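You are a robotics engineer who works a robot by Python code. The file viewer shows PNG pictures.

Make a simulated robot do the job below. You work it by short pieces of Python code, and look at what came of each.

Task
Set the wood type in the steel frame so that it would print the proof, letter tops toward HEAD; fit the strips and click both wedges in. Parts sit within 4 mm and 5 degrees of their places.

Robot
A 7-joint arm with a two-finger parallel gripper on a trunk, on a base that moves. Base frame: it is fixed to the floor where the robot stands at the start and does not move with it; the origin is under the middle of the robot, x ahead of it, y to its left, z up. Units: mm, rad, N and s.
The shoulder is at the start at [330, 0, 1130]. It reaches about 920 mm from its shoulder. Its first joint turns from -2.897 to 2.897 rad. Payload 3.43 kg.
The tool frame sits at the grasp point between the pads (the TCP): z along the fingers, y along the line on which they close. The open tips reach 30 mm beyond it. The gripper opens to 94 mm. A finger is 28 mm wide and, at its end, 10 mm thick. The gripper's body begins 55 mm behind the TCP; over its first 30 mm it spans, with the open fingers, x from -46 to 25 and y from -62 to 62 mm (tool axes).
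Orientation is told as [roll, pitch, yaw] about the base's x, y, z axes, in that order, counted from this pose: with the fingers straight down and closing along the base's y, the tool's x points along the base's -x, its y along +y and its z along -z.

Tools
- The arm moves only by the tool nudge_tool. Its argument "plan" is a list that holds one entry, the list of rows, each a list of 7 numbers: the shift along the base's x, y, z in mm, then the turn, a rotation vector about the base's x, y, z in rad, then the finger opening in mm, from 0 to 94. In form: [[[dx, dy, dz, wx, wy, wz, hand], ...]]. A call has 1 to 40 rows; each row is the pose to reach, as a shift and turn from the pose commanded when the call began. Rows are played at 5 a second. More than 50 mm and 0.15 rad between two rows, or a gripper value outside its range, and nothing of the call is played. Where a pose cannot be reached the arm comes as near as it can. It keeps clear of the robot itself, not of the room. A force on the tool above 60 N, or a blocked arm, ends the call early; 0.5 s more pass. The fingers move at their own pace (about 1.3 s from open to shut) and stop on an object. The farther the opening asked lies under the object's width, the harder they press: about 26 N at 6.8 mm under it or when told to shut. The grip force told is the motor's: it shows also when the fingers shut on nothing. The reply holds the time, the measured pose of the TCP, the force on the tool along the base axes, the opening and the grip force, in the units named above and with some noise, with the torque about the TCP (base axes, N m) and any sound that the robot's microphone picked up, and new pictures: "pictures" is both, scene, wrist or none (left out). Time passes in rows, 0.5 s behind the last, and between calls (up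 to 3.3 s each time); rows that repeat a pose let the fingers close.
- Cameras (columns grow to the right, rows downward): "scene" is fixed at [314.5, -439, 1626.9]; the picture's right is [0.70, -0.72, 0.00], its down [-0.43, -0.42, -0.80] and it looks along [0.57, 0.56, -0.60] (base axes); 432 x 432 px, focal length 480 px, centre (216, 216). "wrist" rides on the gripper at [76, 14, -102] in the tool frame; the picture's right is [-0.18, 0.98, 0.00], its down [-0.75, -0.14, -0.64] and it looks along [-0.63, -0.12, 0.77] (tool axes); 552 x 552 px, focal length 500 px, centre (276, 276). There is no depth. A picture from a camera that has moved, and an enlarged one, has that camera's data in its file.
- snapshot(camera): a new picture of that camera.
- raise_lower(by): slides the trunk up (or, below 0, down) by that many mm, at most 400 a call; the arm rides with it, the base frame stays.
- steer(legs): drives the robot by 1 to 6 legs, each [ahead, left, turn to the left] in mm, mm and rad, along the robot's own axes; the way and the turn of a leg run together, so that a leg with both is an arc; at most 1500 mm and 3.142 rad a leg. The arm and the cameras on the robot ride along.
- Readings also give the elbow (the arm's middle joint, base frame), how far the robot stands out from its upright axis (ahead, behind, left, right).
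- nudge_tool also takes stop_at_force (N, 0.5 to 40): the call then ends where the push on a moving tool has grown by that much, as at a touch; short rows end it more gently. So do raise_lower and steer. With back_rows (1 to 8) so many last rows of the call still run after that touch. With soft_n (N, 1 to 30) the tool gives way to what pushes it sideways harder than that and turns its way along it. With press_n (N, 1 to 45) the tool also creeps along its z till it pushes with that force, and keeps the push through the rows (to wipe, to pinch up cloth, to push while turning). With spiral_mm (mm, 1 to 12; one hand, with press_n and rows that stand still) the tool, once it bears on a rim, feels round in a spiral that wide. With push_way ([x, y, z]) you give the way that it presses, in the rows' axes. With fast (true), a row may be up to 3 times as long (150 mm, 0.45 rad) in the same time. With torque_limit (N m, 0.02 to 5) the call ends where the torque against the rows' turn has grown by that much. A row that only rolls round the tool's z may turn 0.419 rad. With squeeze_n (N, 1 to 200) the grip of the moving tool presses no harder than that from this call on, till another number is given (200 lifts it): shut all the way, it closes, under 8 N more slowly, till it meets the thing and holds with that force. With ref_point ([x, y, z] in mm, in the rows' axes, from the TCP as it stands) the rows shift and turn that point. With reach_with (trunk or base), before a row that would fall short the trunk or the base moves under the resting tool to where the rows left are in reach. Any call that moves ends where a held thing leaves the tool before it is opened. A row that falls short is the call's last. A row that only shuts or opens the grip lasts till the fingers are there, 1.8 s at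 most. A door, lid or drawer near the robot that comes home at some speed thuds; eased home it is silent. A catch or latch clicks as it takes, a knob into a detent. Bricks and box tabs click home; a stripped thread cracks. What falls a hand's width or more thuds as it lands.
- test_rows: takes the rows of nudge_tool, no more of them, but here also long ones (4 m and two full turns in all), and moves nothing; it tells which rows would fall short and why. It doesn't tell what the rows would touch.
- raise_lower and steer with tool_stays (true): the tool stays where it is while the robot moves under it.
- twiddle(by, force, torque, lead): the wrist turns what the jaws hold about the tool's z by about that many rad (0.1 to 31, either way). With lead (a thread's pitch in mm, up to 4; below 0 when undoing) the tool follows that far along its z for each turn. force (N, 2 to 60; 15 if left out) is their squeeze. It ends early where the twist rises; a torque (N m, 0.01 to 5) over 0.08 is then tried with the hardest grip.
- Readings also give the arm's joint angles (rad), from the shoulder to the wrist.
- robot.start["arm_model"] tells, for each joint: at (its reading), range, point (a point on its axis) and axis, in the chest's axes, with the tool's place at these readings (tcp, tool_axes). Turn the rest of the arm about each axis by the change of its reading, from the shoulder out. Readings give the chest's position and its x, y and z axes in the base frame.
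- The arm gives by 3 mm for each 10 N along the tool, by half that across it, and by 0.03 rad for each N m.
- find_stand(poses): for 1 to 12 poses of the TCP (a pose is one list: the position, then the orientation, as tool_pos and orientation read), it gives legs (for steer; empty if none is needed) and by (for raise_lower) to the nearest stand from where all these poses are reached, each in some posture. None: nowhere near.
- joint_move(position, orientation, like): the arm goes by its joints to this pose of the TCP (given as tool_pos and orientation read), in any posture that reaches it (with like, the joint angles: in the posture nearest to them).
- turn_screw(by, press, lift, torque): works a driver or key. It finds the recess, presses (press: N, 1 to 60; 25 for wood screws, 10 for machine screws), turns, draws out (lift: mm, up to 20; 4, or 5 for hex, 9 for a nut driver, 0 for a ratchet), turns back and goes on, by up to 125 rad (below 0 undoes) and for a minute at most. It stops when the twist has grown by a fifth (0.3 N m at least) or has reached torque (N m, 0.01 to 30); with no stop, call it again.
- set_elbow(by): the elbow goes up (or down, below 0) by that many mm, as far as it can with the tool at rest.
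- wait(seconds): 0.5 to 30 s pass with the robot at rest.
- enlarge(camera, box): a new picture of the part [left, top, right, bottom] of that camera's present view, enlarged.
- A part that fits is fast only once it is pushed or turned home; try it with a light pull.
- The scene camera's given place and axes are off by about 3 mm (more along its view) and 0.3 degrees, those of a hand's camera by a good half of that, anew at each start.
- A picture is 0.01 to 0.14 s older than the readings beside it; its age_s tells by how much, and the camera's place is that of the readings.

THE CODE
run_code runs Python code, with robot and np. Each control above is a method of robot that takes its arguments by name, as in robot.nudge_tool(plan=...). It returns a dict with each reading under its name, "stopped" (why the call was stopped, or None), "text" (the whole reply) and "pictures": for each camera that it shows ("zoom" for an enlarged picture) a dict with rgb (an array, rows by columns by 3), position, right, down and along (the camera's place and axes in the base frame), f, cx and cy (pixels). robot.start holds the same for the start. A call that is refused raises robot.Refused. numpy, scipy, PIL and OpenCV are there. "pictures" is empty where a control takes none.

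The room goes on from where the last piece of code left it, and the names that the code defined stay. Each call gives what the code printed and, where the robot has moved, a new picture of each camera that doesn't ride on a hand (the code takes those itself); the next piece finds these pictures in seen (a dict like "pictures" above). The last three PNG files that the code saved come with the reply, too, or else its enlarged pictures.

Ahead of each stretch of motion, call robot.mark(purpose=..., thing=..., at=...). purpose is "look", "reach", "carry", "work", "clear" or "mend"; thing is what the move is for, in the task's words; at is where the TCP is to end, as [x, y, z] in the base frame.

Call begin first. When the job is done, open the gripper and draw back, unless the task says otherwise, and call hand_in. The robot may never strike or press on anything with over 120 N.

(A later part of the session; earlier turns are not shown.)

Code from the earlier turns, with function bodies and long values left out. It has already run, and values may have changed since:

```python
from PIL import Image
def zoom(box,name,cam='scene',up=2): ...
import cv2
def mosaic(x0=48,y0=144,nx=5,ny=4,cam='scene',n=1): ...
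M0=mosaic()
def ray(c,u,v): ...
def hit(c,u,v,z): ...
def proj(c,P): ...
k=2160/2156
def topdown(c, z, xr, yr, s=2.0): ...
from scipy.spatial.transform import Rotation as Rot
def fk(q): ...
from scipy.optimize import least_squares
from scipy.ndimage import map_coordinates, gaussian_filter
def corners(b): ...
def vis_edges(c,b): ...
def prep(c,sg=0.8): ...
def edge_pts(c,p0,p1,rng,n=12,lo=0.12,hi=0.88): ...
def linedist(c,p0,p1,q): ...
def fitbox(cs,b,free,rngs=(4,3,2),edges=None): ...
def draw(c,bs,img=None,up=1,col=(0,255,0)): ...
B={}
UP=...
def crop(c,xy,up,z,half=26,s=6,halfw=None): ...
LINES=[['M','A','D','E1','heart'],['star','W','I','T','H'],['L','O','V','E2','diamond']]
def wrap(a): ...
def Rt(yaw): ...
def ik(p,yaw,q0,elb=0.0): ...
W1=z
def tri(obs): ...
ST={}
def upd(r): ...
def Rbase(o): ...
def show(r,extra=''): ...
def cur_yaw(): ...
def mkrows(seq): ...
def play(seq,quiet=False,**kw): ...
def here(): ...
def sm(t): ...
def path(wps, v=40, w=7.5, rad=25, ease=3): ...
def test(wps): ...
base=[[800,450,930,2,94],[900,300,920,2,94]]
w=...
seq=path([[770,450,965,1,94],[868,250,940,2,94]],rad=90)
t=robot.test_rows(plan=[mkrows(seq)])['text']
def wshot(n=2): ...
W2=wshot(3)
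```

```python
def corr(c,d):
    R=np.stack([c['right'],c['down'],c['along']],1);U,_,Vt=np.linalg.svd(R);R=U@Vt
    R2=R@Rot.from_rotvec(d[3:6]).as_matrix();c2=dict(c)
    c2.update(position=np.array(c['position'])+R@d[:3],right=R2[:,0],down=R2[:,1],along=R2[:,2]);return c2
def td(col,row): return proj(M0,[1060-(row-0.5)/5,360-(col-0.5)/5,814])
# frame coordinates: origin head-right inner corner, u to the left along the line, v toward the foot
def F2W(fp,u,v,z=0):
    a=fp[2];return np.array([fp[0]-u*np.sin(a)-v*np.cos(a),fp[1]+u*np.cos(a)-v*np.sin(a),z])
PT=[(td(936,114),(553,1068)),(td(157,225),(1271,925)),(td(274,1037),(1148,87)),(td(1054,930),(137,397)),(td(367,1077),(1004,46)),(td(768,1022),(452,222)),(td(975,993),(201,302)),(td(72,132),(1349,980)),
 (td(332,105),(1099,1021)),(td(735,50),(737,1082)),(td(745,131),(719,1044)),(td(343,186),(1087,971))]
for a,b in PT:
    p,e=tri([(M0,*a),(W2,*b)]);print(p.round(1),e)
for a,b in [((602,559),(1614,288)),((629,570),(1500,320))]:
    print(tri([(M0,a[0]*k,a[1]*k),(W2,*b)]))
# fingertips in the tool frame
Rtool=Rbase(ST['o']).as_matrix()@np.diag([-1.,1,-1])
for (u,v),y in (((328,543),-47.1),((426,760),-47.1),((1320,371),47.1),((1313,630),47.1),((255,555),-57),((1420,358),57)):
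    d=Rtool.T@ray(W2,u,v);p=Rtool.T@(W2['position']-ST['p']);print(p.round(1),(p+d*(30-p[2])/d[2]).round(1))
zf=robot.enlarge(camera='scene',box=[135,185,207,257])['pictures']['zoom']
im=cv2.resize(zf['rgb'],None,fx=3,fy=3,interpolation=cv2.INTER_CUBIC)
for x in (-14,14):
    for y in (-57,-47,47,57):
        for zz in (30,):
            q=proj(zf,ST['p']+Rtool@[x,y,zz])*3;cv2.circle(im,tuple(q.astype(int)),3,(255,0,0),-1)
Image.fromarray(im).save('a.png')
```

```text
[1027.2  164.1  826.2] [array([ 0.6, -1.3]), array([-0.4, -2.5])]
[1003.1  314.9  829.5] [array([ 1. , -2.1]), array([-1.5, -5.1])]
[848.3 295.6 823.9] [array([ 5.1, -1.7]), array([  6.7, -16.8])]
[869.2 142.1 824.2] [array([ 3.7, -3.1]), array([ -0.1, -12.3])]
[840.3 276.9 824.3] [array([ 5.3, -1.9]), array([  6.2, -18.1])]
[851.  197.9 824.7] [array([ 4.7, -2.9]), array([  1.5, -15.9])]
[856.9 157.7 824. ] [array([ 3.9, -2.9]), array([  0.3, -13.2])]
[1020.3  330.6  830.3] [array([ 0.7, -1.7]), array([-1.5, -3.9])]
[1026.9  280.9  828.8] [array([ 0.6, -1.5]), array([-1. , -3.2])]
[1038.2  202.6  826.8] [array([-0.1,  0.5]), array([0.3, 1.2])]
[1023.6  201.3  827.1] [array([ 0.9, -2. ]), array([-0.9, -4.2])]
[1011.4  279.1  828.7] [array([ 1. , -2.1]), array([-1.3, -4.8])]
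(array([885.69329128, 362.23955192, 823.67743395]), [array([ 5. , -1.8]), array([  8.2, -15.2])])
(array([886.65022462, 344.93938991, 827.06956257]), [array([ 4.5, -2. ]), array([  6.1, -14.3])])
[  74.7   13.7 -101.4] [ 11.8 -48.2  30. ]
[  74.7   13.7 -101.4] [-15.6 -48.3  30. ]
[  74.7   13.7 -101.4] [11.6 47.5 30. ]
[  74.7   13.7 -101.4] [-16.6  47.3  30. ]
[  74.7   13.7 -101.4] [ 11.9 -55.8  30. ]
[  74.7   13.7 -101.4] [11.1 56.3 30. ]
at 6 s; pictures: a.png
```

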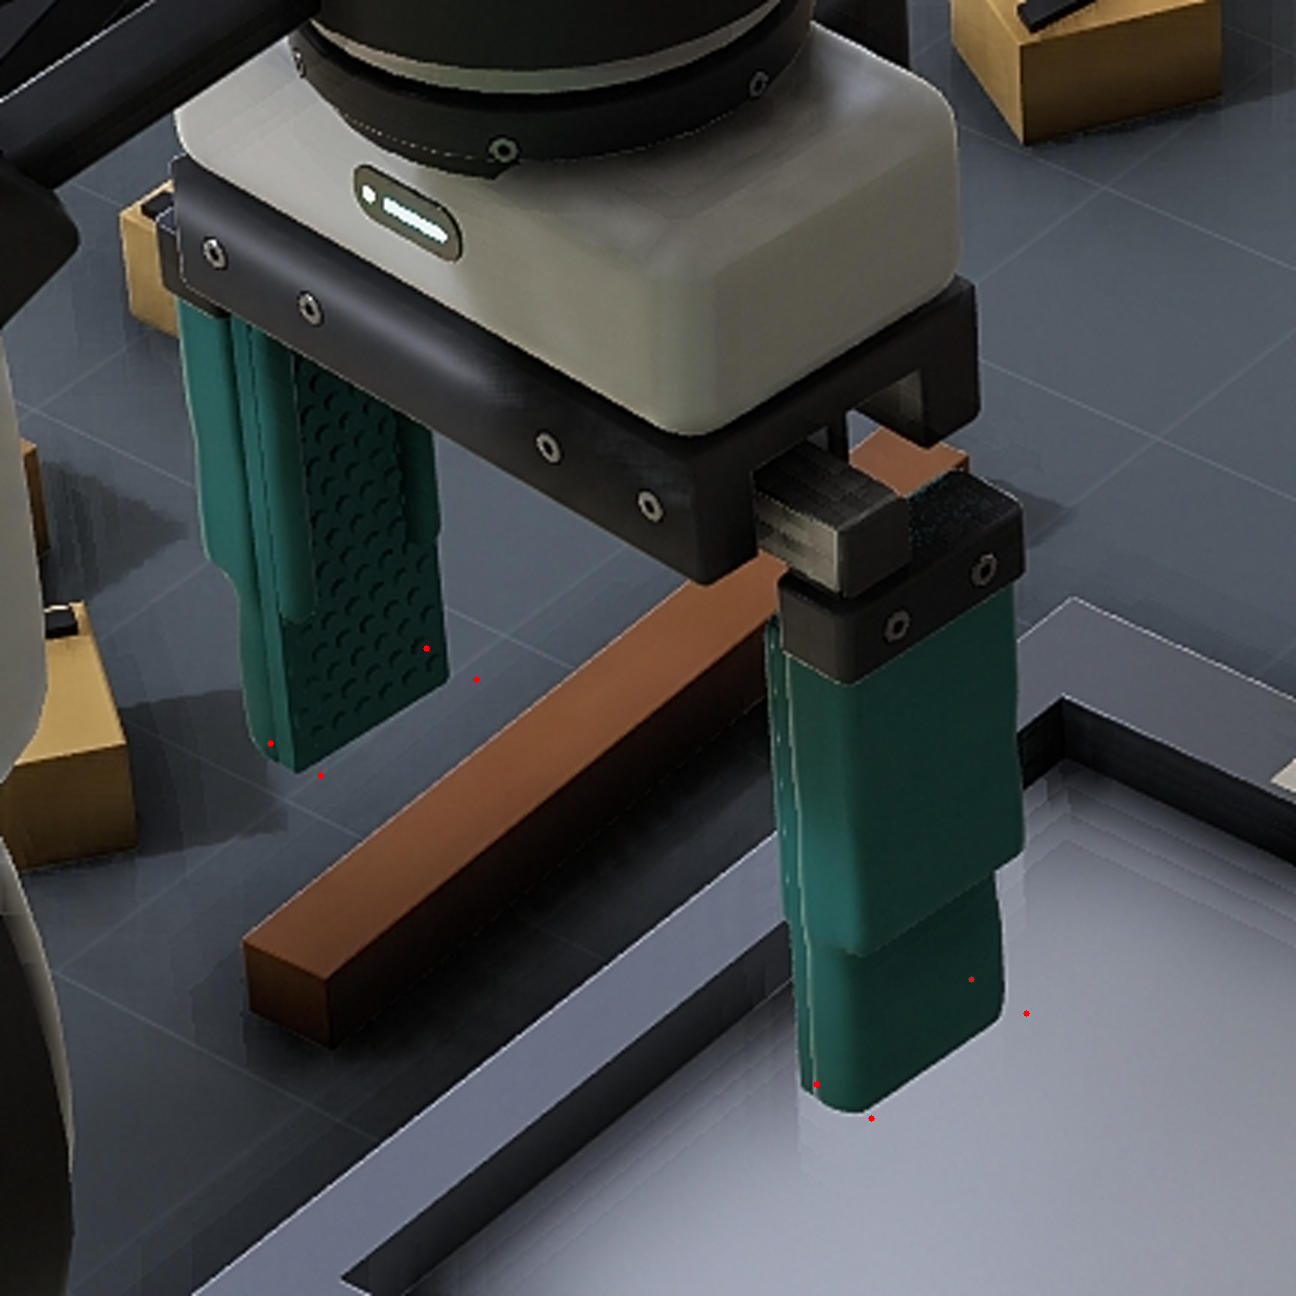

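```python
CAMLOG=[(np.array([336.0,561.9,1092.3]),np.array([0,0,0.]),w),(np.array([603.1,665.7,1092.1]),np.array([0.001,0,0.005]),W1),(ST['p'].copy(),ST['o'].copy(),W2)]
def camR(c):
    R=np.stack([c['right'],c['down'],c['along']],1);U,_,Vt=np.linalg.svd(R);return U@Vt
def mount():
    Rs=[];ts=[]
    for p,o,c in CAMLOG:
        Rtl=Rbase(o).as_matrix()@np.diag([-1.,1,-1]);Rs.append(Rtl.T@camR(c))
    Rm=Rot.from_matrix(Rs).mean().as_matrix()
    for p,o,c in CAMLOG:
        Rtl=camR(c)@Rm.T;ts.append(Rtl.T@(c['position']-p))
    return Rm,np.mean(ts,0),np.array(ts)
RM,TM,ts=mount();print(RM.round(4),TM,ts.round(1))
def toolpose(c):
    R=camR(c)@RM.T;return np.array(c['position'])-R@TM,R
tp2,tR2=toolpose(W2)
def model(x):
    ds,dw=x[:6],x[6:12];fp=x[12:15];Wd,Ln,zt,nd,n1,n2,zm,hw,tz,g=x[15:25]
    S=corr(M0,ds);Wc=corr(W2,dw);out=[]
    fr=[(0,0),(Wd,0),(Wd,Ln),(0,Ln),(Wd-n1,Ln+nd),(n2,Ln+nd),(n1,Ln+nd)]
    for (u,v),(a,b) in zip(fr,PT):
        P=F2W(fp,u,v,zt);out+=[(proj(S,P)-a)/0.7,(proj(Wc,P)-b)/1.5]
    for i,(a,b) in enumerate(PT[7:]):
        P=np.r_[x[25+2*i:27+2*i],zt];out+=[(proj(S,P)-a)/0.7,(proj(Wc,P)-b)/1.5]
    P=np.r_[x[35:37],zm];out+=[(proj(S,P)-[60,479])/1,(proj(corr(W1,dw),P)-[699/2,147/2])/1]
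    for i,(a,b) in enumerate([((602,559),(1614,288)),((629,570),(1500,320))]):
        P=np.r_[x[37+2*i:39+2*i],zm+14];out+=[(proj(S,P)-np.array(a)*k)/1.2,(proj(Wc,P)-b)/2]
    for i,(a,b) in enumerate([((301,342),(749,722)),((322,369),(614,717))]):
        P=np.r_[x[41+2*i:43+2*i],zm+22.5];out+=[(proj(S,P)-np.array(a)*k)/1.5,(proj(corr(W1,dw),P)-np.array(b)/2)/1.5]
    for (sx,sy),a,b in (((1,-1),(803,1090),(328,543)),((-1,-1),None,(426,760)),((1,1),(297,772),(1320,371)),((-1,1),(447,682),(1313,630))):
        P=tp2+tR2@[sx*hw,sy*g,tz];out.append((proj(Wc,P)-b)/3)
        if a: out.append((proj(corr(zf,ds),P)-np.array(a)/3)/1.5)
    out+=[ds/np.array([3,3,6,.005,.005,.005]),dw/np.array([1.7,1.7,3,.003,.003,.003]),[(hw-14)/0.5,(tz-30)/0.7,(g-47.3)/1]]
    return np.concatenate(out)
x0=np.r_[np.zeros(12),1027,164,0.14,155,161,826,10,17,58,812,14,30,47.1,np.ravel([tri([(M0,*a),(W2,*b)])[0][:2] for a,b in PT[7:]]),758,601,885,362,886,345,880,580,875,555]
rr=least_squares(model,x0,x_scale='jac');x=rr.x;sd=np.sqrt(np.diag(np.linalg.inv(rr.jac.T@rr.jac)))
np.set_printoptions(suppress=True,linewidth=170)
print('scene',x[:3].round(1),np.degrees(x[3:6]).round(2),'wrist',x[6:9].round(1),np.degrees(x[9:12]).round(2))
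print('fp',x[12:14].round(1),np.degrees(x[14]).round(2),'Wd,Ln,zt,nd,n1,n2,zm,hw,tz,g',x[15:25].round(2));print(sd[12:25].round(2));print(rr.fun.round(1))
```

```text
Traceback (most recent call last):
  File "code15", line 13, in <module>
    RM,TM,ts=mount();print(RM.round(4),TM,ts.round(1))
             ~~~~~^^
  File "code15", line 8, in mount
    Rtl=Rbase(o).as_matrix()@np.diag([-1.,1,-1]);Rs.append(Rtl.T@camR(c))
                                                                 ~~~~^^^
  File "code15", line 4, in camR
    R=np.stack([c['right'],c['down'],c['along']],1);U,_,Vt=np.linalg.svd(R);return U@Vt
                ~^^^^^^^^^
TypeError: list indices must be integers or slices, not str
at 6 s; pictures: none, as the robot has not moved
```

```python
W0=dict(position=np.array([261.5,575.3,1193.2]),right=np.array([0.1829,0.9831,0.0006]),down=np.array([0.7536,-0.1406,0.6421]),along=np.array([0.6314,-0.117,-0.7666]))
CAMLOG[0]=(CAMLOG[0][0],CAMLOG[0][1],W0)
RM,TM,ts=mount();print(RM.round(4),TM,ts.round(1))
def toolpose(c):
    R=camR(c)@RM.T;return np.array(c['position'])-R@TM,R
tp2,tR2=toolpose(W2)
def model(x):
    ds,dw=x[:6],x[6:12];fp=x[12:15];Wd,Ln,zt,nd,n1,n2,zm,hw,tz,g=x[15:25]
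    S=corr(M0,ds);Wc=corr(W2,dw);out=[]
    fr=[(0,0),(Wd,0),(Wd,Ln),(0,Ln),(Wd-n1,Ln+nd),(n2,Ln+nd),(n1,Ln+nd)]
    for (u,v),(a,b) in zip(fr,PT):
        P=F2W(fp,u,v,zt);out+=[(proj(S,P)-a)/0.7,(proj(Wc,P)-b)/1.5]
    for i,(a,b) in enumerate(PT[7:]):
        P=np.r_[x[25+2*i:27+2*i],zt];out+=[(proj(S,P)-a)/0.7,(proj(Wc,P)-b)/1.5]
    P=np.r_[x[35:37],zm];out+=[(proj(S,P)-[60,479])/1,(proj(corr(W1,dw),P)-[699/2,147/2])/1]
    for i,(a,b) in enumerate([((602,559),(1614,288)),((629,570),(1500,320))]):
        P=np.r_[x[37+2*i:39+2*i],zm+14];out+=[(proj(S,P)-np.array(a)*k)/1.2,(proj(Wc,P)-b)/2]
    for i,(a,b) in enumerate([((301,342),(749,722)),((322,369),(614,717))]):
        P=np.r_[x[41+2*i:43+2*i],zm+22.5];out+=[(proj(S,P)-np.array(a)*k)/1.5,(proj(corr(W1,dw),P)-np.array(b)/2)/1.5]
    for (sx,sy),a,b in (((1,-1),(803,1090),(328,543)),((-1,-1),None,(426,760)),((1,1),(297,772),(1320,371)),((-1,1),(447,682),(1313,630))):
        P=tp2+tR2@[sx*hw,sy*g,tz];out.append((proj(Wc,P)-b)/3)
        if a: out.append((proj(corr(zf,ds),P)-np.array(a)/3)/1.5)
    out+=[ds/np.array([3,3,6,.005,.005,.005]),dw/np.array([1.7,1.7,3,.003,.003,.003]),[(hw-14)/0.5,(tz-30)/0.7,(g-47.3)/1]]
    return np.concatenate(out)
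x0=np.r_[np.zeros(12),1027,164,0.14,155,161,826,10,17,58,812,14,30,47.1,np.ravel([tri([(M0,*a),(W2,*b)])[0][:2] for a,b in PT[7:]]),758,601,885,362,886,345,880,580,875,555]
rr=least_squares(model,x0,x_scale='jac');x=rr.x;sd=np.sqrt(np.diag(np.linalg.inv(rr.jac.T@rr.jac)))
np.set_printoptions(suppress=True,linewidth=170)
print('scene',x[:3].round(1),np.degrees(x[3:6]).round(2),'wrist',x[6:9].round(1),np.degrees(x[9:12]).round(2))
print('fp',x[12:14].round(1),np.degrees(x[14]).round(2),'Wd,Ln,zt,nd,n1,n2,zm,hw,tz,g',x[15:25].round(2));print(sd[12:25].round(2));print(rr.fun.round(1))
```

```text
[[-1.844e-01 -7.536e-01 -6.310e-01]
 [ 9.829e-01 -1.412e-01 -1.185e-01]
 [ 2.000e-04 -6.420e-01  7.667e-01]] [  75.09606348   13.35552152 -101.5213607 ] [[  74.5   13.6 -100.9]
 [  76.1   12.8 -102.3]
 [  74.7   13.7 -101.3]]
scene [ 1.9 -3.1 -0.4] [-0.16  0.05  0.23] wrist [ 0.9 -1.8 -2. ] [-0.11 -0.11 -0.1 ]
fp [1030.1  163. ] 7.82 Wd,Ln,zt,nd,n1,n2,zm,hw,tz,g [155.83 162.01 823.56  10.32  17.41  58.24 808.78  13.91  30.03  48.11]
[0.7  0.45 0.   0.49 0.55 0.92 0.16 0.17 0.28 1.12 0.16 0.66 0.27]
[ 0.2  0.3  0.2  0.  -0.  -0.4 -0.6 -0.3 -0.9  0.1 -0.4  0.   0.4 -1.  -0.2 -0.1  0.   0.4  0.4  0.2  1.  -0.   0.5 -0.4 -0.5 -0.9 -0.6 -0.4 -0.  -0.5 -0.2 -0.3  0.2
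  0.1  0.2 -0.2 -0.8  2.4  0.8  2.5  0.7 -0.4  0.3 -1.1  0.4 -0.4  0.  -0.6  0.5  0.2  0.2 -0.4 -0.7 -0.3 -0.3  0.2 -0.2  1.6  0.4  0.6 -0.7 -0.7 -0.5  0.6 -0.3  0.2
 -0.   0.4 -0.1 -0.1 -0.3 -0.1  0.3  0.5 -0.2  0.3 -0.4  0.3  0.  -1.1  0.6 -0.9  0.6 -1.  -0.1 -0.6  0.2  0.8  0.5 -1.  -0.7 -0.7 -0.6 -0.6 -0.2  0.   0.8]
at 6 s; pictures: none, as the robot has not moved
```

```python
DS=x[:6].copy();DW=x[6:12].copy();FP=x[12:15].copy();WD,LN,ZT=x[15:18];ZM=809.3
S0=corr(M0,DS)
B0={n:b.copy() for n,b in B.items()}
for n,b in B0.items():
    h=14 if n in('b1','b2','bk') else 22.5
    uv=proj(M0,[b[0],b[1],813+h/2]);p=hit(S0,*uv,ZM+h/2)
    a=b[2];la,lb=b[3]*1.004,b[4]*1.004
    if n in UP:
        a=np.radians(UP[n]);wd=la if abs(np.sin(a-b[2]))>0.7 else lb;la,lb=36,wd
    bb,e=fitbox([S0],[p[0],p[1],a,la,lb,ZM,h],[0,1,2,4] if n in UP else [0,1,2,3,4,6],rngs=(3,2,2));B[n]=bb
    print(n,bb[:2].round(1),np.degrees(bb[2]).round(1),bb[3:].round(1),round(e,2))
print([sum(B[n][4] for n in L) for L in LINES])
def poly(b): return corners(b)[:4,:2]
def pdist(P,Q):
    best=-1e9
    for R in (P,Q):
        for i in range(4):
            e=R[(i+1)%4]-R[i];nn=np.array([e[1],-e[0]])/np.linalg.norm(e)
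            best=max(best,(Q@nn).min()-(P@nn).max(),(P@nn).min()-(Q@nn).max())
    return best
def room(n,xy,yaw,g):
    a=np.radians(yaw);ey=np.array([-np.sin(a),np.cos(a)]);out=[]
    for s in (-1,1):
        f=poly([*(np.array(xy)+s*ey*(g/2+5.5)),a,28,11,0,1])
        out+=[(round(pdist(f,poly(b)),1),m) for m,b in B.items() if m!=n]
    return min(out)
for n in UP: print(n,room(n,B[n][:2],np.degrees(B[n][2])-90,50),end='; ')
Image.fromarray(draw(S0,B.values())[100:1200,200:2050]).save('a.png')
```

```text
T [897.4 565. ] -15.0 [ 36.   27.4 809.3  22.5] 0.21
K [913.8 480.4] 7.4 [ 35.6  29.5 809.3  23.5] 0.18
L [896.1 423.1] -118.4 [ 36.   22.8 809.3  22.5] 0.26
A [815.1 501.8] -111.2 [ 36.   31.9 809.3  22.5] 0.24
W [818.6 429. ] 100.9 [ 36.   43.2 809.3  22.5] 0.18
R [997.9 491.7] 6.1 [ 27.4  36.2 809.3  24. ] 0.17
heart [1091.6  524.2] 139.9 [ 36.   30.9 809.3  22.5] 0.24
V [1139.8  448.7] 157.7 [ 36.   33.1 809.3  22.5] 0.22
D [1152.   311.1] -112.9 [ 36.   28.9 809.3  22.5] 0.27
I [1096.6  263.2] 88.6 [ 36.    9.5 809.3  22.5] 0.23
M [1153.6  214.4] 92.9 [ 36.   37.9 809.3  22.5] 0.21
O [1117.1  139.5] 7.6 [ 36.   33.8 809.3  22.5] 0.25
E1 [1218.7   43.7] -15.9 [ 36.   24.6 809.3  22.5] 0.34
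H [1172.8   -0.7] 95.4 [ 36.   25.3 809.3  22.5] 0.23
diamond [1224.3 -101. ] 34.3 [ 36.   38.8 809.3  22.5] 0.21
star [1088.3  -55.1] 22.6 [ 36.   41.  809.3  22.5] 0.23
E2 [1063.4 -128.3] 96.6 [ 36.   25.1 809.3  22.5] 0.24
N [ 995.6 -108.2] 6.0 [ 36.4  29.2 809.3  22.3] 0.24
w1 [1060.   102.1] -11.1 [ 39.9  13.2 809.3  24.4] 0.2
w2 [914.6 -94.9] -3.1 [ 40.   13.3 809.3  22.8] 0.13
b1 [963.9 367.6] 9.6 [154.9  15.8 809.3  13.7] 0.19
b2 [1001.8   39.2] 6.2 [154.1  15.8 809.3  13.7] 0.09
bk [1028.1  587.2] 23.0 [153.9  15.4 809.3  14. ] 0.06
[np.float64(154.1570046018404), np.float64(146.42739726768457), np.float64(153.66527789277995)]
T (np.float64(19.1), 'bk'); A (np.float64(16.3), 'W'); W (np.float64(12.5), 'A'); M (np.float64(18.5), 'O'); L (np.float64(2.5), 'K'); heart (np.float64(27.3), 'V'); V (np.float64(28.9), 'heart'); D (np.float64(23.2), 'I'); E1 (np.float64(19.9), 'H'); E2 (np.float64(9.8), 'star'); H (np.float64(14.6), 'E1'); I (np.float64(20.1), 'D'); O (np.float64(16.4), 'w1'); star (np.float64(28.5), 'E2'); diamond (np.float64(76.0), 'H');
at 6 s; pictures: a.png
```

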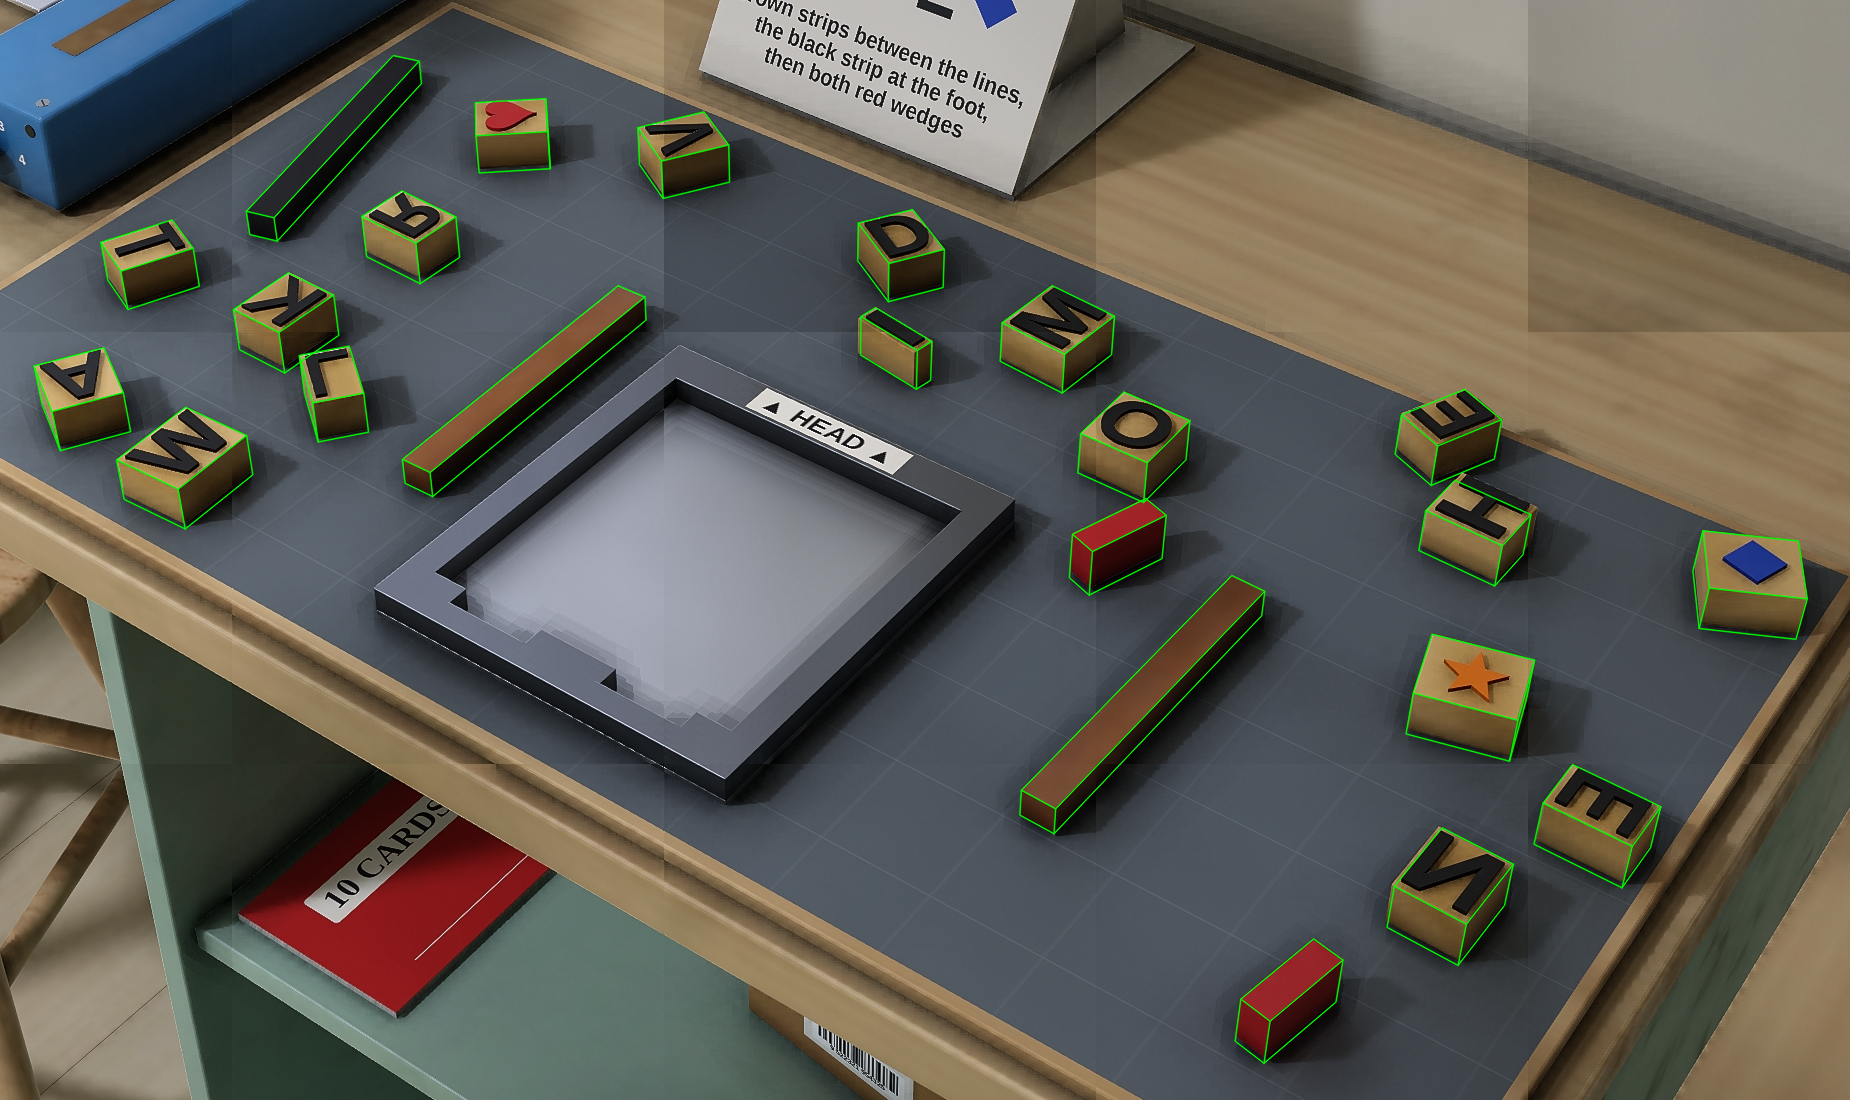

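```python
bb,e=fitbox([S0],[1175.8,-0.5,np.radians(95.5),36,31.3,ZM,22.5],[0,1,2,4],rngs=(2,2));print(bb,e);B['H']=bb
def campose():
    c=robot.snapshot(camera='wrist')['pictures']['wrist'];p,R=toolpose(c)
    return p,Rot.from_matrix(R@np.diag([-1.,1,-1])),c
ST['p']=tp2.copy();ST['o']=Rot.from_matrix(tR2@np.diag([-1.,1,-1])).as_euler('xyz')
def play(seq,quiet=False,**kw):
    r=robot.nudge_tool(plan=[mkrows(seq)],**kw);ST['r']=r;ST['g']=r['opening']
    p,R,c=campose();CAMLOG.append((np.array(r['tool_pos']),np.array(r['orientation']),{k_:v for k_,v in c.items() if k_!='rgb'}))
    s=seq[-1];ST['yaw']=s[3];ST['gc']=s[4];ST['pm']=p;ST['om']=R.as_euler('xyz')
    if r['stopped'] is None:
        Rc=Rot.from_euler('z',s[3],degrees=True)
        if len(s)>5:Rc=Rot.from_rotvec(s[5:8])*Rc
        ST['p']=np.array(s[:3],float);ST['o']=Rc.as_euler('xyz')
        err=np.r_[p-ST['p'],np.degrees((R*Rc.inv()).as_rotvec())].round(2)
    else:
        ST['p']=p;ST['o']=ST['om'];err=None
    if not quiet:
        show(r);print('   cam-tcp',p.round(2),'err',err)
    return r
def go(seq,**kw):
    t=robot.test_rows(plan=[mkrows(seq)])['text']
    if not t.startswith('every'): raise RuntimeError(t)
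    return play(seq,**kw)
def wzoom(P,half=110):
    c=robot.snapshot(camera='wrist')['pictures']['wrist'];u,v=proj(corr(c,DW),P)
    u=int(np.clip(u,half,552-half));v=int(np.clip(v,half,552-half))
    return robot.enlarge(camera='wrist',box=[u-half,v-half,u+half,v+half])['pictures']['zoom']
ZH=ZM+70
b=B['M'];yw=np.degrees(b[2])-90
robot.mark(purpose='reach',thing='type M',at=[b[0],b[1],ZM+45.5])
go(path([[b[0]-20,b[1]+2,ZH+18,yw,56],[b[0],b[1],ZH,yw,52]]))
W3=wshot(2);C=corr(W3,DW)
Image.fromarray(draw(C,B.values())).save('a.png')
```

```text
[1176.2017817    -0.33774948    1.65915064   36.           31.11621843  809.3          22.5       ] 0.20194442822249628
 t 9.2 pos [1153.8, 214.3, 878.5] ori [0.0, -0.06, 2.81] F [0.3, 0.0, 0.4] T [0.0, 0.0, 0.02] open 52.9 0.2 q [-0.88, 1.41, 1.48, 1.28, -1.39, -1.61, -0.43] stop None
   >> joints allow a turn about the tool's z of: [2.967, -2.618]
   cam-tcp [1155.43  212.36  879.71] err [ 1.8  -1.99  0.41 -0.   -0.1  -0.17]
at 9 s; pictures: scene, a.png
```

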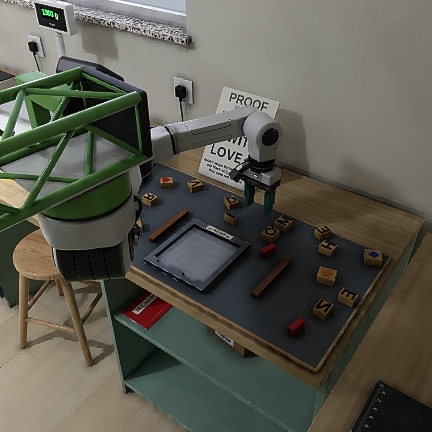

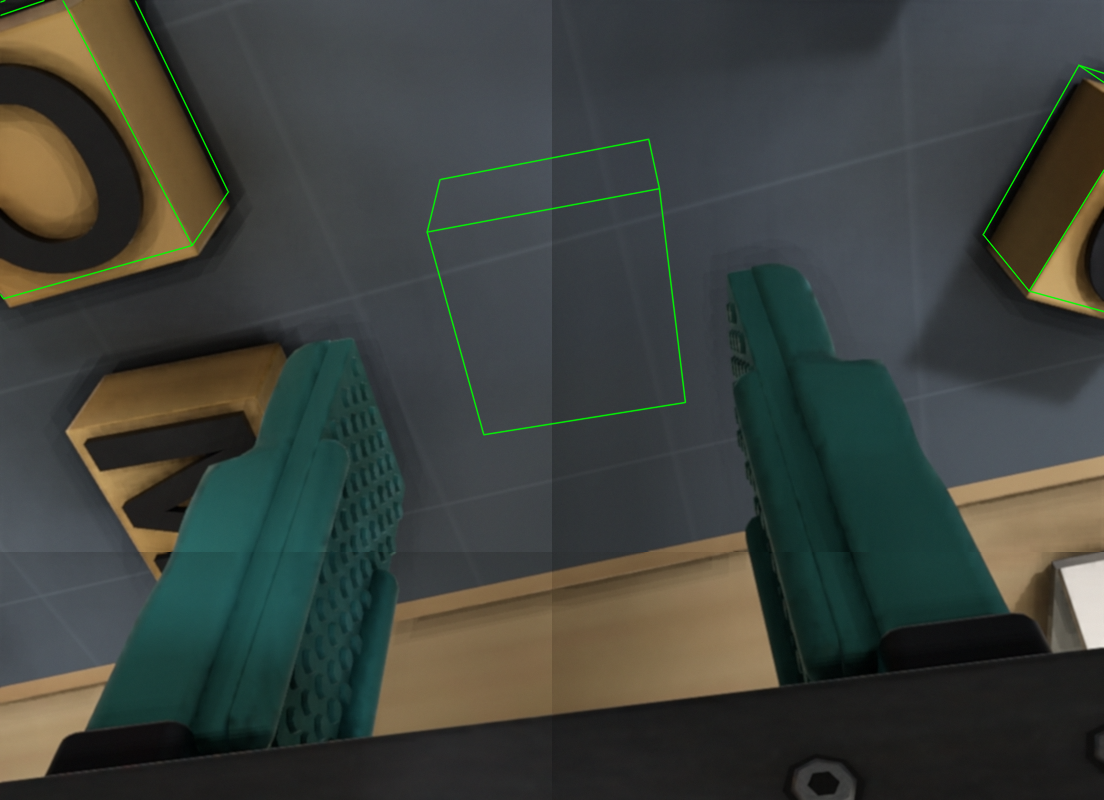

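```python
M1=mosaic(48,144,5,3);S1=corr(M1,DS)
Image.fromarray(draw(S1,B.values())[100:1200,200:2050]).save('a.png')
```

```text
at 9 s; pictures: a.png
```

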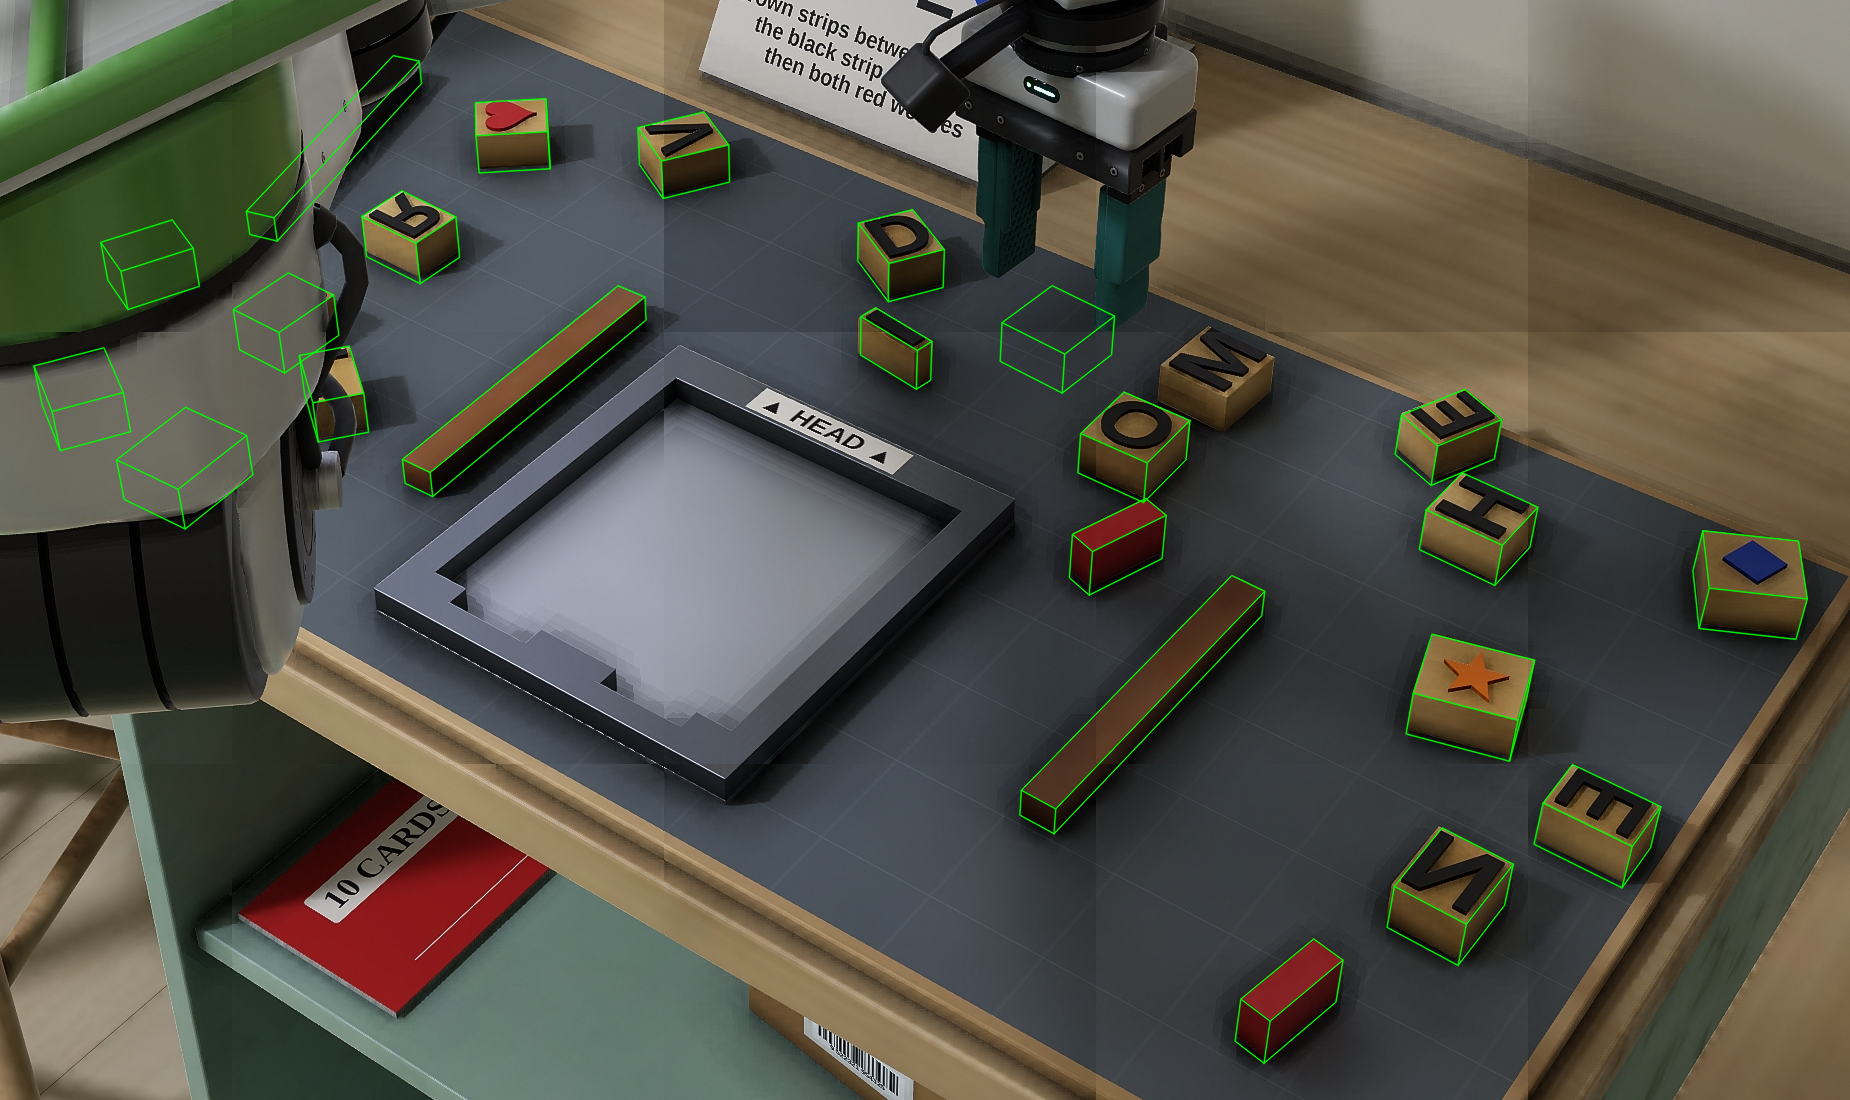

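```python
Q=np.array([hit(S1,u+200,v+100,ZM+22.5) for u,v in [(1159,367),(1211,326),(1274,357),(1224,398)]])
bb,e=fitbox([S1],[*Q.mean(0)[:2],np.radians(92),36,37.9,ZM,22.5],[0,1,2],rngs=(5,3,2,2));print(bb[:2],np.degrees(bb[2]),e);B['M']=bb
for n in ('O','D'):
    b2,e=fitbox([corr(W3,DW)],B[n],[0,1],rngs=(12,6,3));print(n,(b2-B[n])[:2],e)
b=B['M'];yw=np.degrees(b[2])-90;print(room('M',b[:2],yw,52))
robot.mark(purpose='reach',thing='type M',at=[b[0],b[1],ZM+45.5])
go(path([[b[0],b[1],ZH,yw,52]],ease=2))
W4=wshot(2);C=corr(W4,DW)
Image.fromarray(draw(C,B.values())).save('a.png')
```

```text
[1179.69737641  142.53427782] 93.19533367021158 0.24581796812987533
O [1.6519105  0.52066731] 0.2666784068471068
D [ 1.12187927 -0.31724052] 0.1927094902521559
(np.float64(29.4), 'O')
 t 10.4 pos [1182.0, 141.6, 878.4] ori [-0.06, -0.06, 3.15] F [0.4, -0.3, -0.4] T [-0.03, 0.02, 0.02] open 52.9 0.1 q [-0.71, 1.42, 1.47, 1.19, -1.39, -1.61, -0.52] stop None
   >> joints allow a turn about the tool's z of: [3.491, -2.443]
   cam-tcp [1181.11  141.3   878.01] err [ 1.41 -1.23 -1.29 -0.07  0.06 -0.02]
at 10 s; pictures: scene, a.png
```

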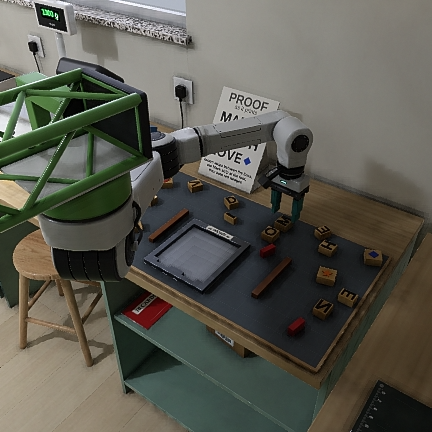

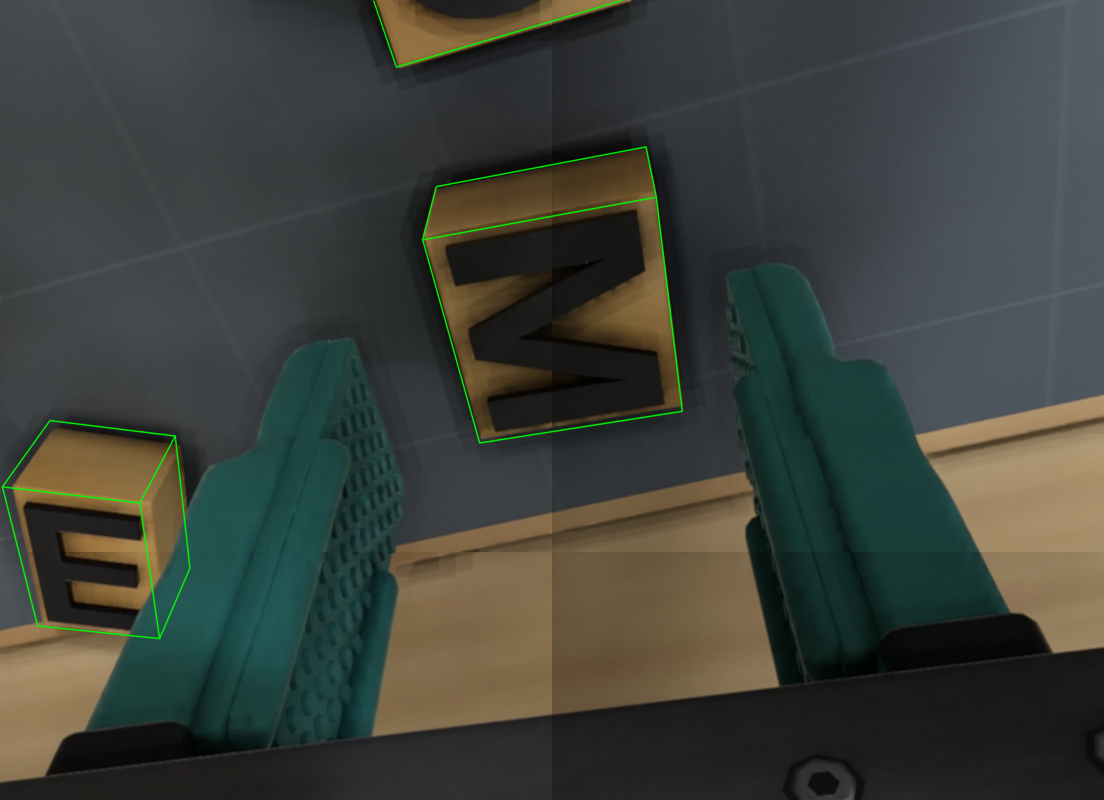

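```python
RM,TM,ts=mount();print(TM,ts.std(0))
RM0=np.array([[-0.1844,-0.7536,-0.6310],[0.9829,-0.1412,-0.1185],[0.0002,-0.6420,0.7667]]);U_,_,V_=np.linalg.svd(RM0);RM0=U_@V_
TM0=np.array([75.096,13.356,-101.521])
RMc=RM0@Rot.from_rotvec(DW[3:]).as_matrix();TMc=TM0+RM0@DW[:3];print(TMc)
def cmdcam(c,p=None,o=None):
    p=ST['p'] if p is None else p;o=ST['o'] if o is None else o
    Rtl=Rbase(o).as_matrix()@np.diag([-1.,1,-1]);R=Rtl@RMc;c2=dict(c)
    c2.update(position=p+Rtl@TMc,right=R[:,0],down=R[:,1],along=R[:,2]);return c2
Wz=wzoom([*B['M'][:2],ZM+15],half=90);C=cmdcam(Wz)
b=B['M'].copy();b[5]=ZM+0.6
for free in ([0,1,2,3,4,6],[0,1,2,4,5,6],[0,1,2,4,5]):
    bb,e=fitbox([C],b,free,rngs=(16,8,4,3));print(bb[:2].round(2),np.degrees(bb[2]).round(2),bb[3:].round(2),round(e,2))
Image.fromarray(draw(C,[bb],up=2)).save('a.png')
```

```text
[  74.93991375   12.91669824 -101.70470151] [0.97667012 0.84509114 0.70700932]
[  77.52076502   14.68335046 -101.92690701]
[1177.47  144.21] 93.5 [ 35.29  35.24 809.9   25.2 ] 0.26
[1179.    144.04] 93.5 [ 36.    35.95 806.44  25.71] 0.26
[1178.47  143.99] 93.54 [ 36.    37.05 809.63  22.5 ] 0.24
at 10 s; pictures: a.png
```

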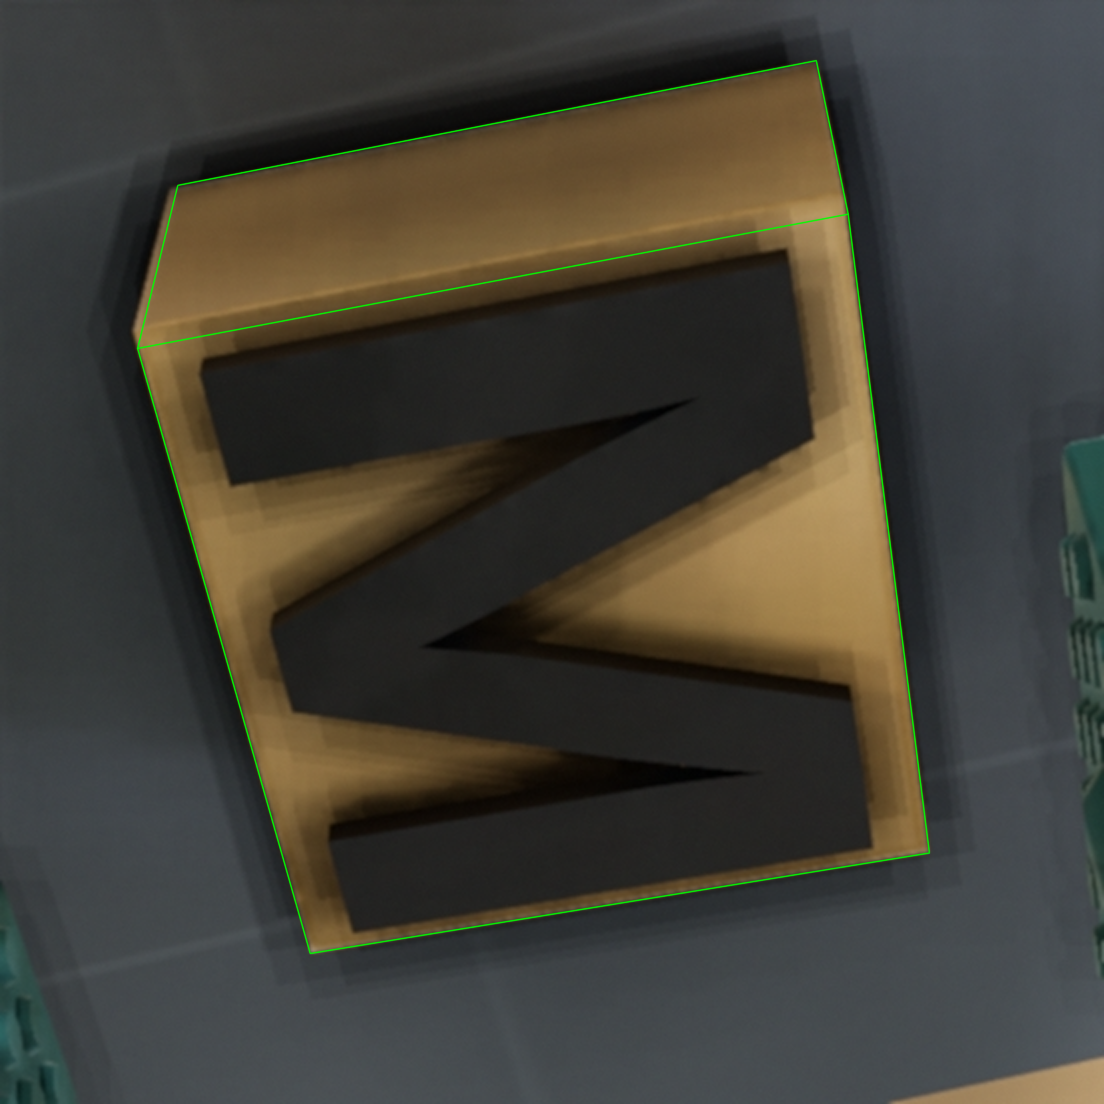

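```python
FACES=[(4,5,6,7),(0,1,5,4),(1,2,6,5),(2,3,7,6),(3,0,4,7)]
def sil_edges(c,b):
    K=corners(b);pos=np.array(c['position']);ctr=K.mean(0);cnt={}
    for f in FACES:
        m=K[list(f)].mean(0)
        if (m-ctr)@(pos-m)>0:
            for i in range(4):
                e=tuple(sorted((f[i],f[(i+1)%4])));cnt[e]=cnt.get(e,0)+1
    return [e for e,n in cnt.items() if n==1]
def teal(c):
    if '_t' not in c:
        im=c['rgb'].astype(float);m=((im[...,1]>1.45*im[...,0]+3)&(im[...,1]>0.85*im[...,2])).astype(np.uint8)
        m=cv2.morphologyEx(m,cv2.MORPH_OPEN,np.ones((3,3),np.uint8));c['_t']=cv2.dilate(m,np.ones((13,13),np.uint8))>0
    return c['_t']
def woodch(c):
    if '_w' not in c:
        im=c['rgb'].astype(np.float32);c['_w']=gaussian_filter((im[...,0]-im[...,2])/(im.sum(2)/3+25)*8,0.8)
    return c['_w']
def edge_out(c,p0,p1,inside,rng,n=20,lo=0.08,hi=0.92):
    # step from the warm colour (inside) to the grey (outside)
    g=woodch(c);tm=teal(c);a=proj(c,p0);b=proj(c,p1);t=(b-a)/np.linalg.norm(b-a);nn=np.array([-t[1],t[0]])
    if nn@(proj(c,inside)-a)>0: nn=-nn
    ss=np.arange(-rng-1.5,rng+1.51,0.25);out=[];im=c['rgb'].astype(np.float32) if '_d' not in c else None
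    if im is not None: c['_d']=gaussian_filter(im[...,0]-im[...,2],0.8)
    for f in np.linspace(lo,hi,n):
        m=proj(c,p0+(p1-p0)*f)
        if not(rng+3<m[0]<g.shape[1]-rng-3 and rng+3<m[1]<g.shape[0]-rng-3):continue
        prof=0
        for o in (-2,0,2):
            q=m+o*t+ss[:,None]*nn;prof=prof+map_coordinates(c['_d'],[q[:,1]-0.5,q[:,0]-0.5],order=1)/3
        d=prof[:-12]-prof[12:];s2=ss[6:-6];i=np.argmax(d*np.exp(-(s2/rng)**2*0.3));q=m+s2[i]*nn
        if tm[int(q[1]),int(q[0])]: continue
        out.append((q,np.clip(d[i]/12,0,1)))
    return out
def fitsil(c,b,free,rngs=(20,8,4,3),prior=None,edges=None,mask=None):
    b=np.array(b,float);b0=b.copy();sig=np.array([5,5,0.1,0.3,1,1.5,0.5] if prior is None else prior)
    for rng in rngs:
        obs=[];K=corners(b)
        for (i,j) in (edges or sil_edges(c,b)):
            e=edge_out(c,K[i],K[j],K.mean(0),rng)
            if mask is not None: e=[x for x in e if mask(x[0])]
            if e: obs.append((i,j,np.array([q for q,_ in e]),np.array([w_ for _,w_ in e])))
        def res(v):
            bb=b.copy();bb[free]=v;K=corners(bb)
            return np.concatenate([linedist(c,K[i],K[j],q)*w_ for i,j,q,w_ in obs]+[((bb-b0)/sig)[free]])
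        r=least_squares(res,b[free],loss='cauchy',f_scale=max(0.7,rng/6),x_scale=np.array([1,1,0.03,1,1,1,1])[free]);b[free]=r.x
    return b,float(np.median(np.abs(r.fun))),sum(float(o[3].sum()) for o in obs)
def pb(n,bb,*a): print(n,bb[:2].round(2),np.degrees(bb[2]).round(2),bb[3:].round(2),np.round(a,2))
bb,e,nw=fitsil(C,b,[0,1,2,4,5]);pb('M',bb,e,nw)
ZG=ZM+0.5+45.5
yw=np.degrees(bb[2])-90
robot.mark(purpose='reach',thing='type M',at=[bb[0],bb[1],ZG])
seq=path([[bb[0],bb[1],ZG+10,yw,46],[bb[0],bb[1],ZG,yw,42]],v=24,ease=2)
seq+=[np.array([bb[0],bb[1],ZG,yw,28])]
r=go(seq,squeeze_n=20)
Wg=wshot(2);C=cmdcam(Wg)
b2,e,nw=fitsil(C,bb,[0,1,2,4,5]);pb('held',b2,e,nw)
Image.fromarray(draw(C,[b2])).save('a.png')
```

```text
M [1178.47  144.  ] 93.55 [ 36.    36.9  809.68  22.5 ] [  0.24 120.  ]
 t 12.1 pos [1178.3, 144.0, 854.8] ori [-0.06, 0.06, 3.67] F [1.5, 0.3, 0.8] T [0.01, -0.05, 0.0] open 34.9 17.7 q [-0.72, 1.38, 1.48, 1.19, -1.36, -1.58, -0.53] stop None
   >> joints allow a turn about the tool's z of: [3.491, -2.443]
   cam-tcp [1176.81  143.17  855.1 ] err [-1.66 -0.82 -0.2  -0.07  0.    0.12]
held [1178.65  144.14] 93.51 [ 36.    35.82 812.02  22.5 ] [ 0.01 74.68]
at 12 s; pictures: scene, a.png
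```

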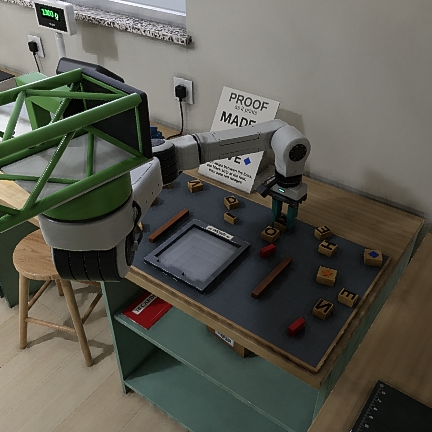

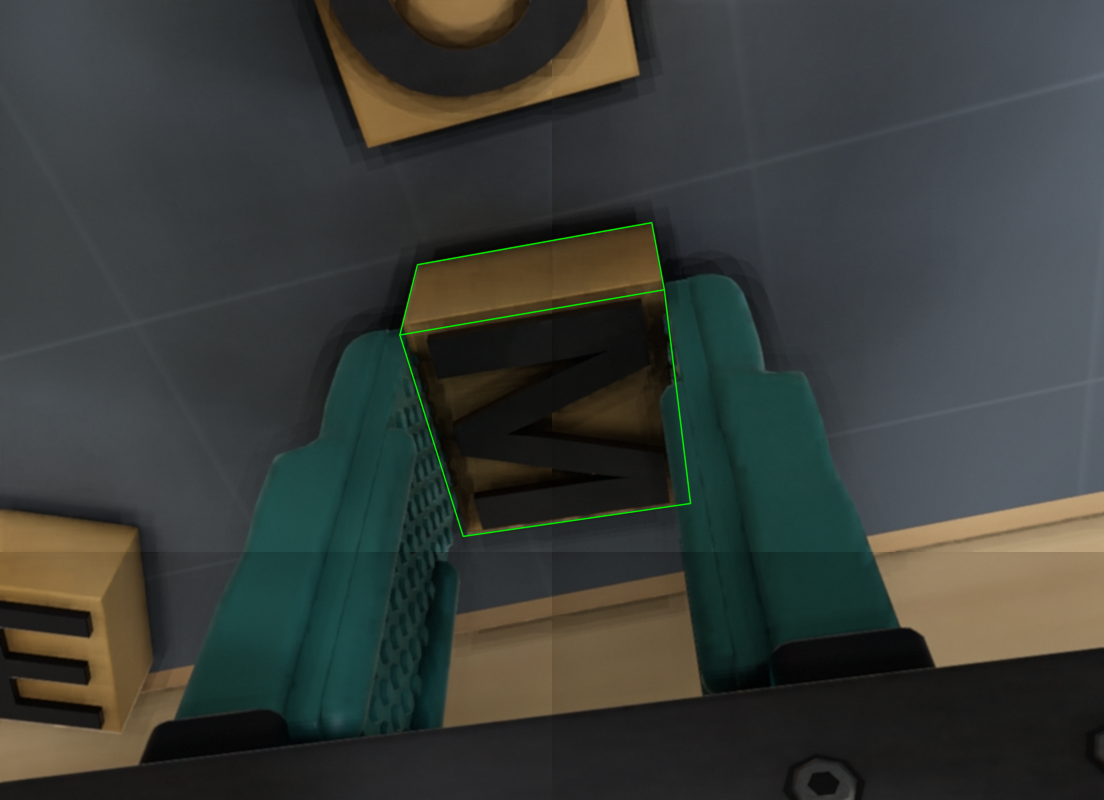

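```python
def szoom(P,half=36):
    u,v=proj(corr(robot.start['pictures']['scene'],DS),P);u=int(u);v=int(v)
    return corr(robot.enlarge(camera='scene',box=[u-half,v-half,u+half,v+half])['pictures']['zoom'],DS)
def fingers(g,p=None,o=None):
    p=ST['p'] if p is None else p;o=ST['o'] if o is None else o
    a=o[2];ey=np.array([-np.sin(a),np.cos(a)])
    return [np.array([*(p[:2]+s*ey*(g/2+5)),a,28,10,p[2]-30,20]) for s in (-1,1)]
z=szoom([*bb[:2],ZM+20]);Image.fromarray(draw(z,[bb]+fingers(36),up=3)).save('a.png')
Wz2=wzoom([*bb[:2],ZM+15],half=100);C=cmdcam(Wz2)
Image.fromarray(draw(C,[bb]+fingers(36),up=2)).save('b.png')
```

```text
at 12 s; pictures: a.png, b.png
```

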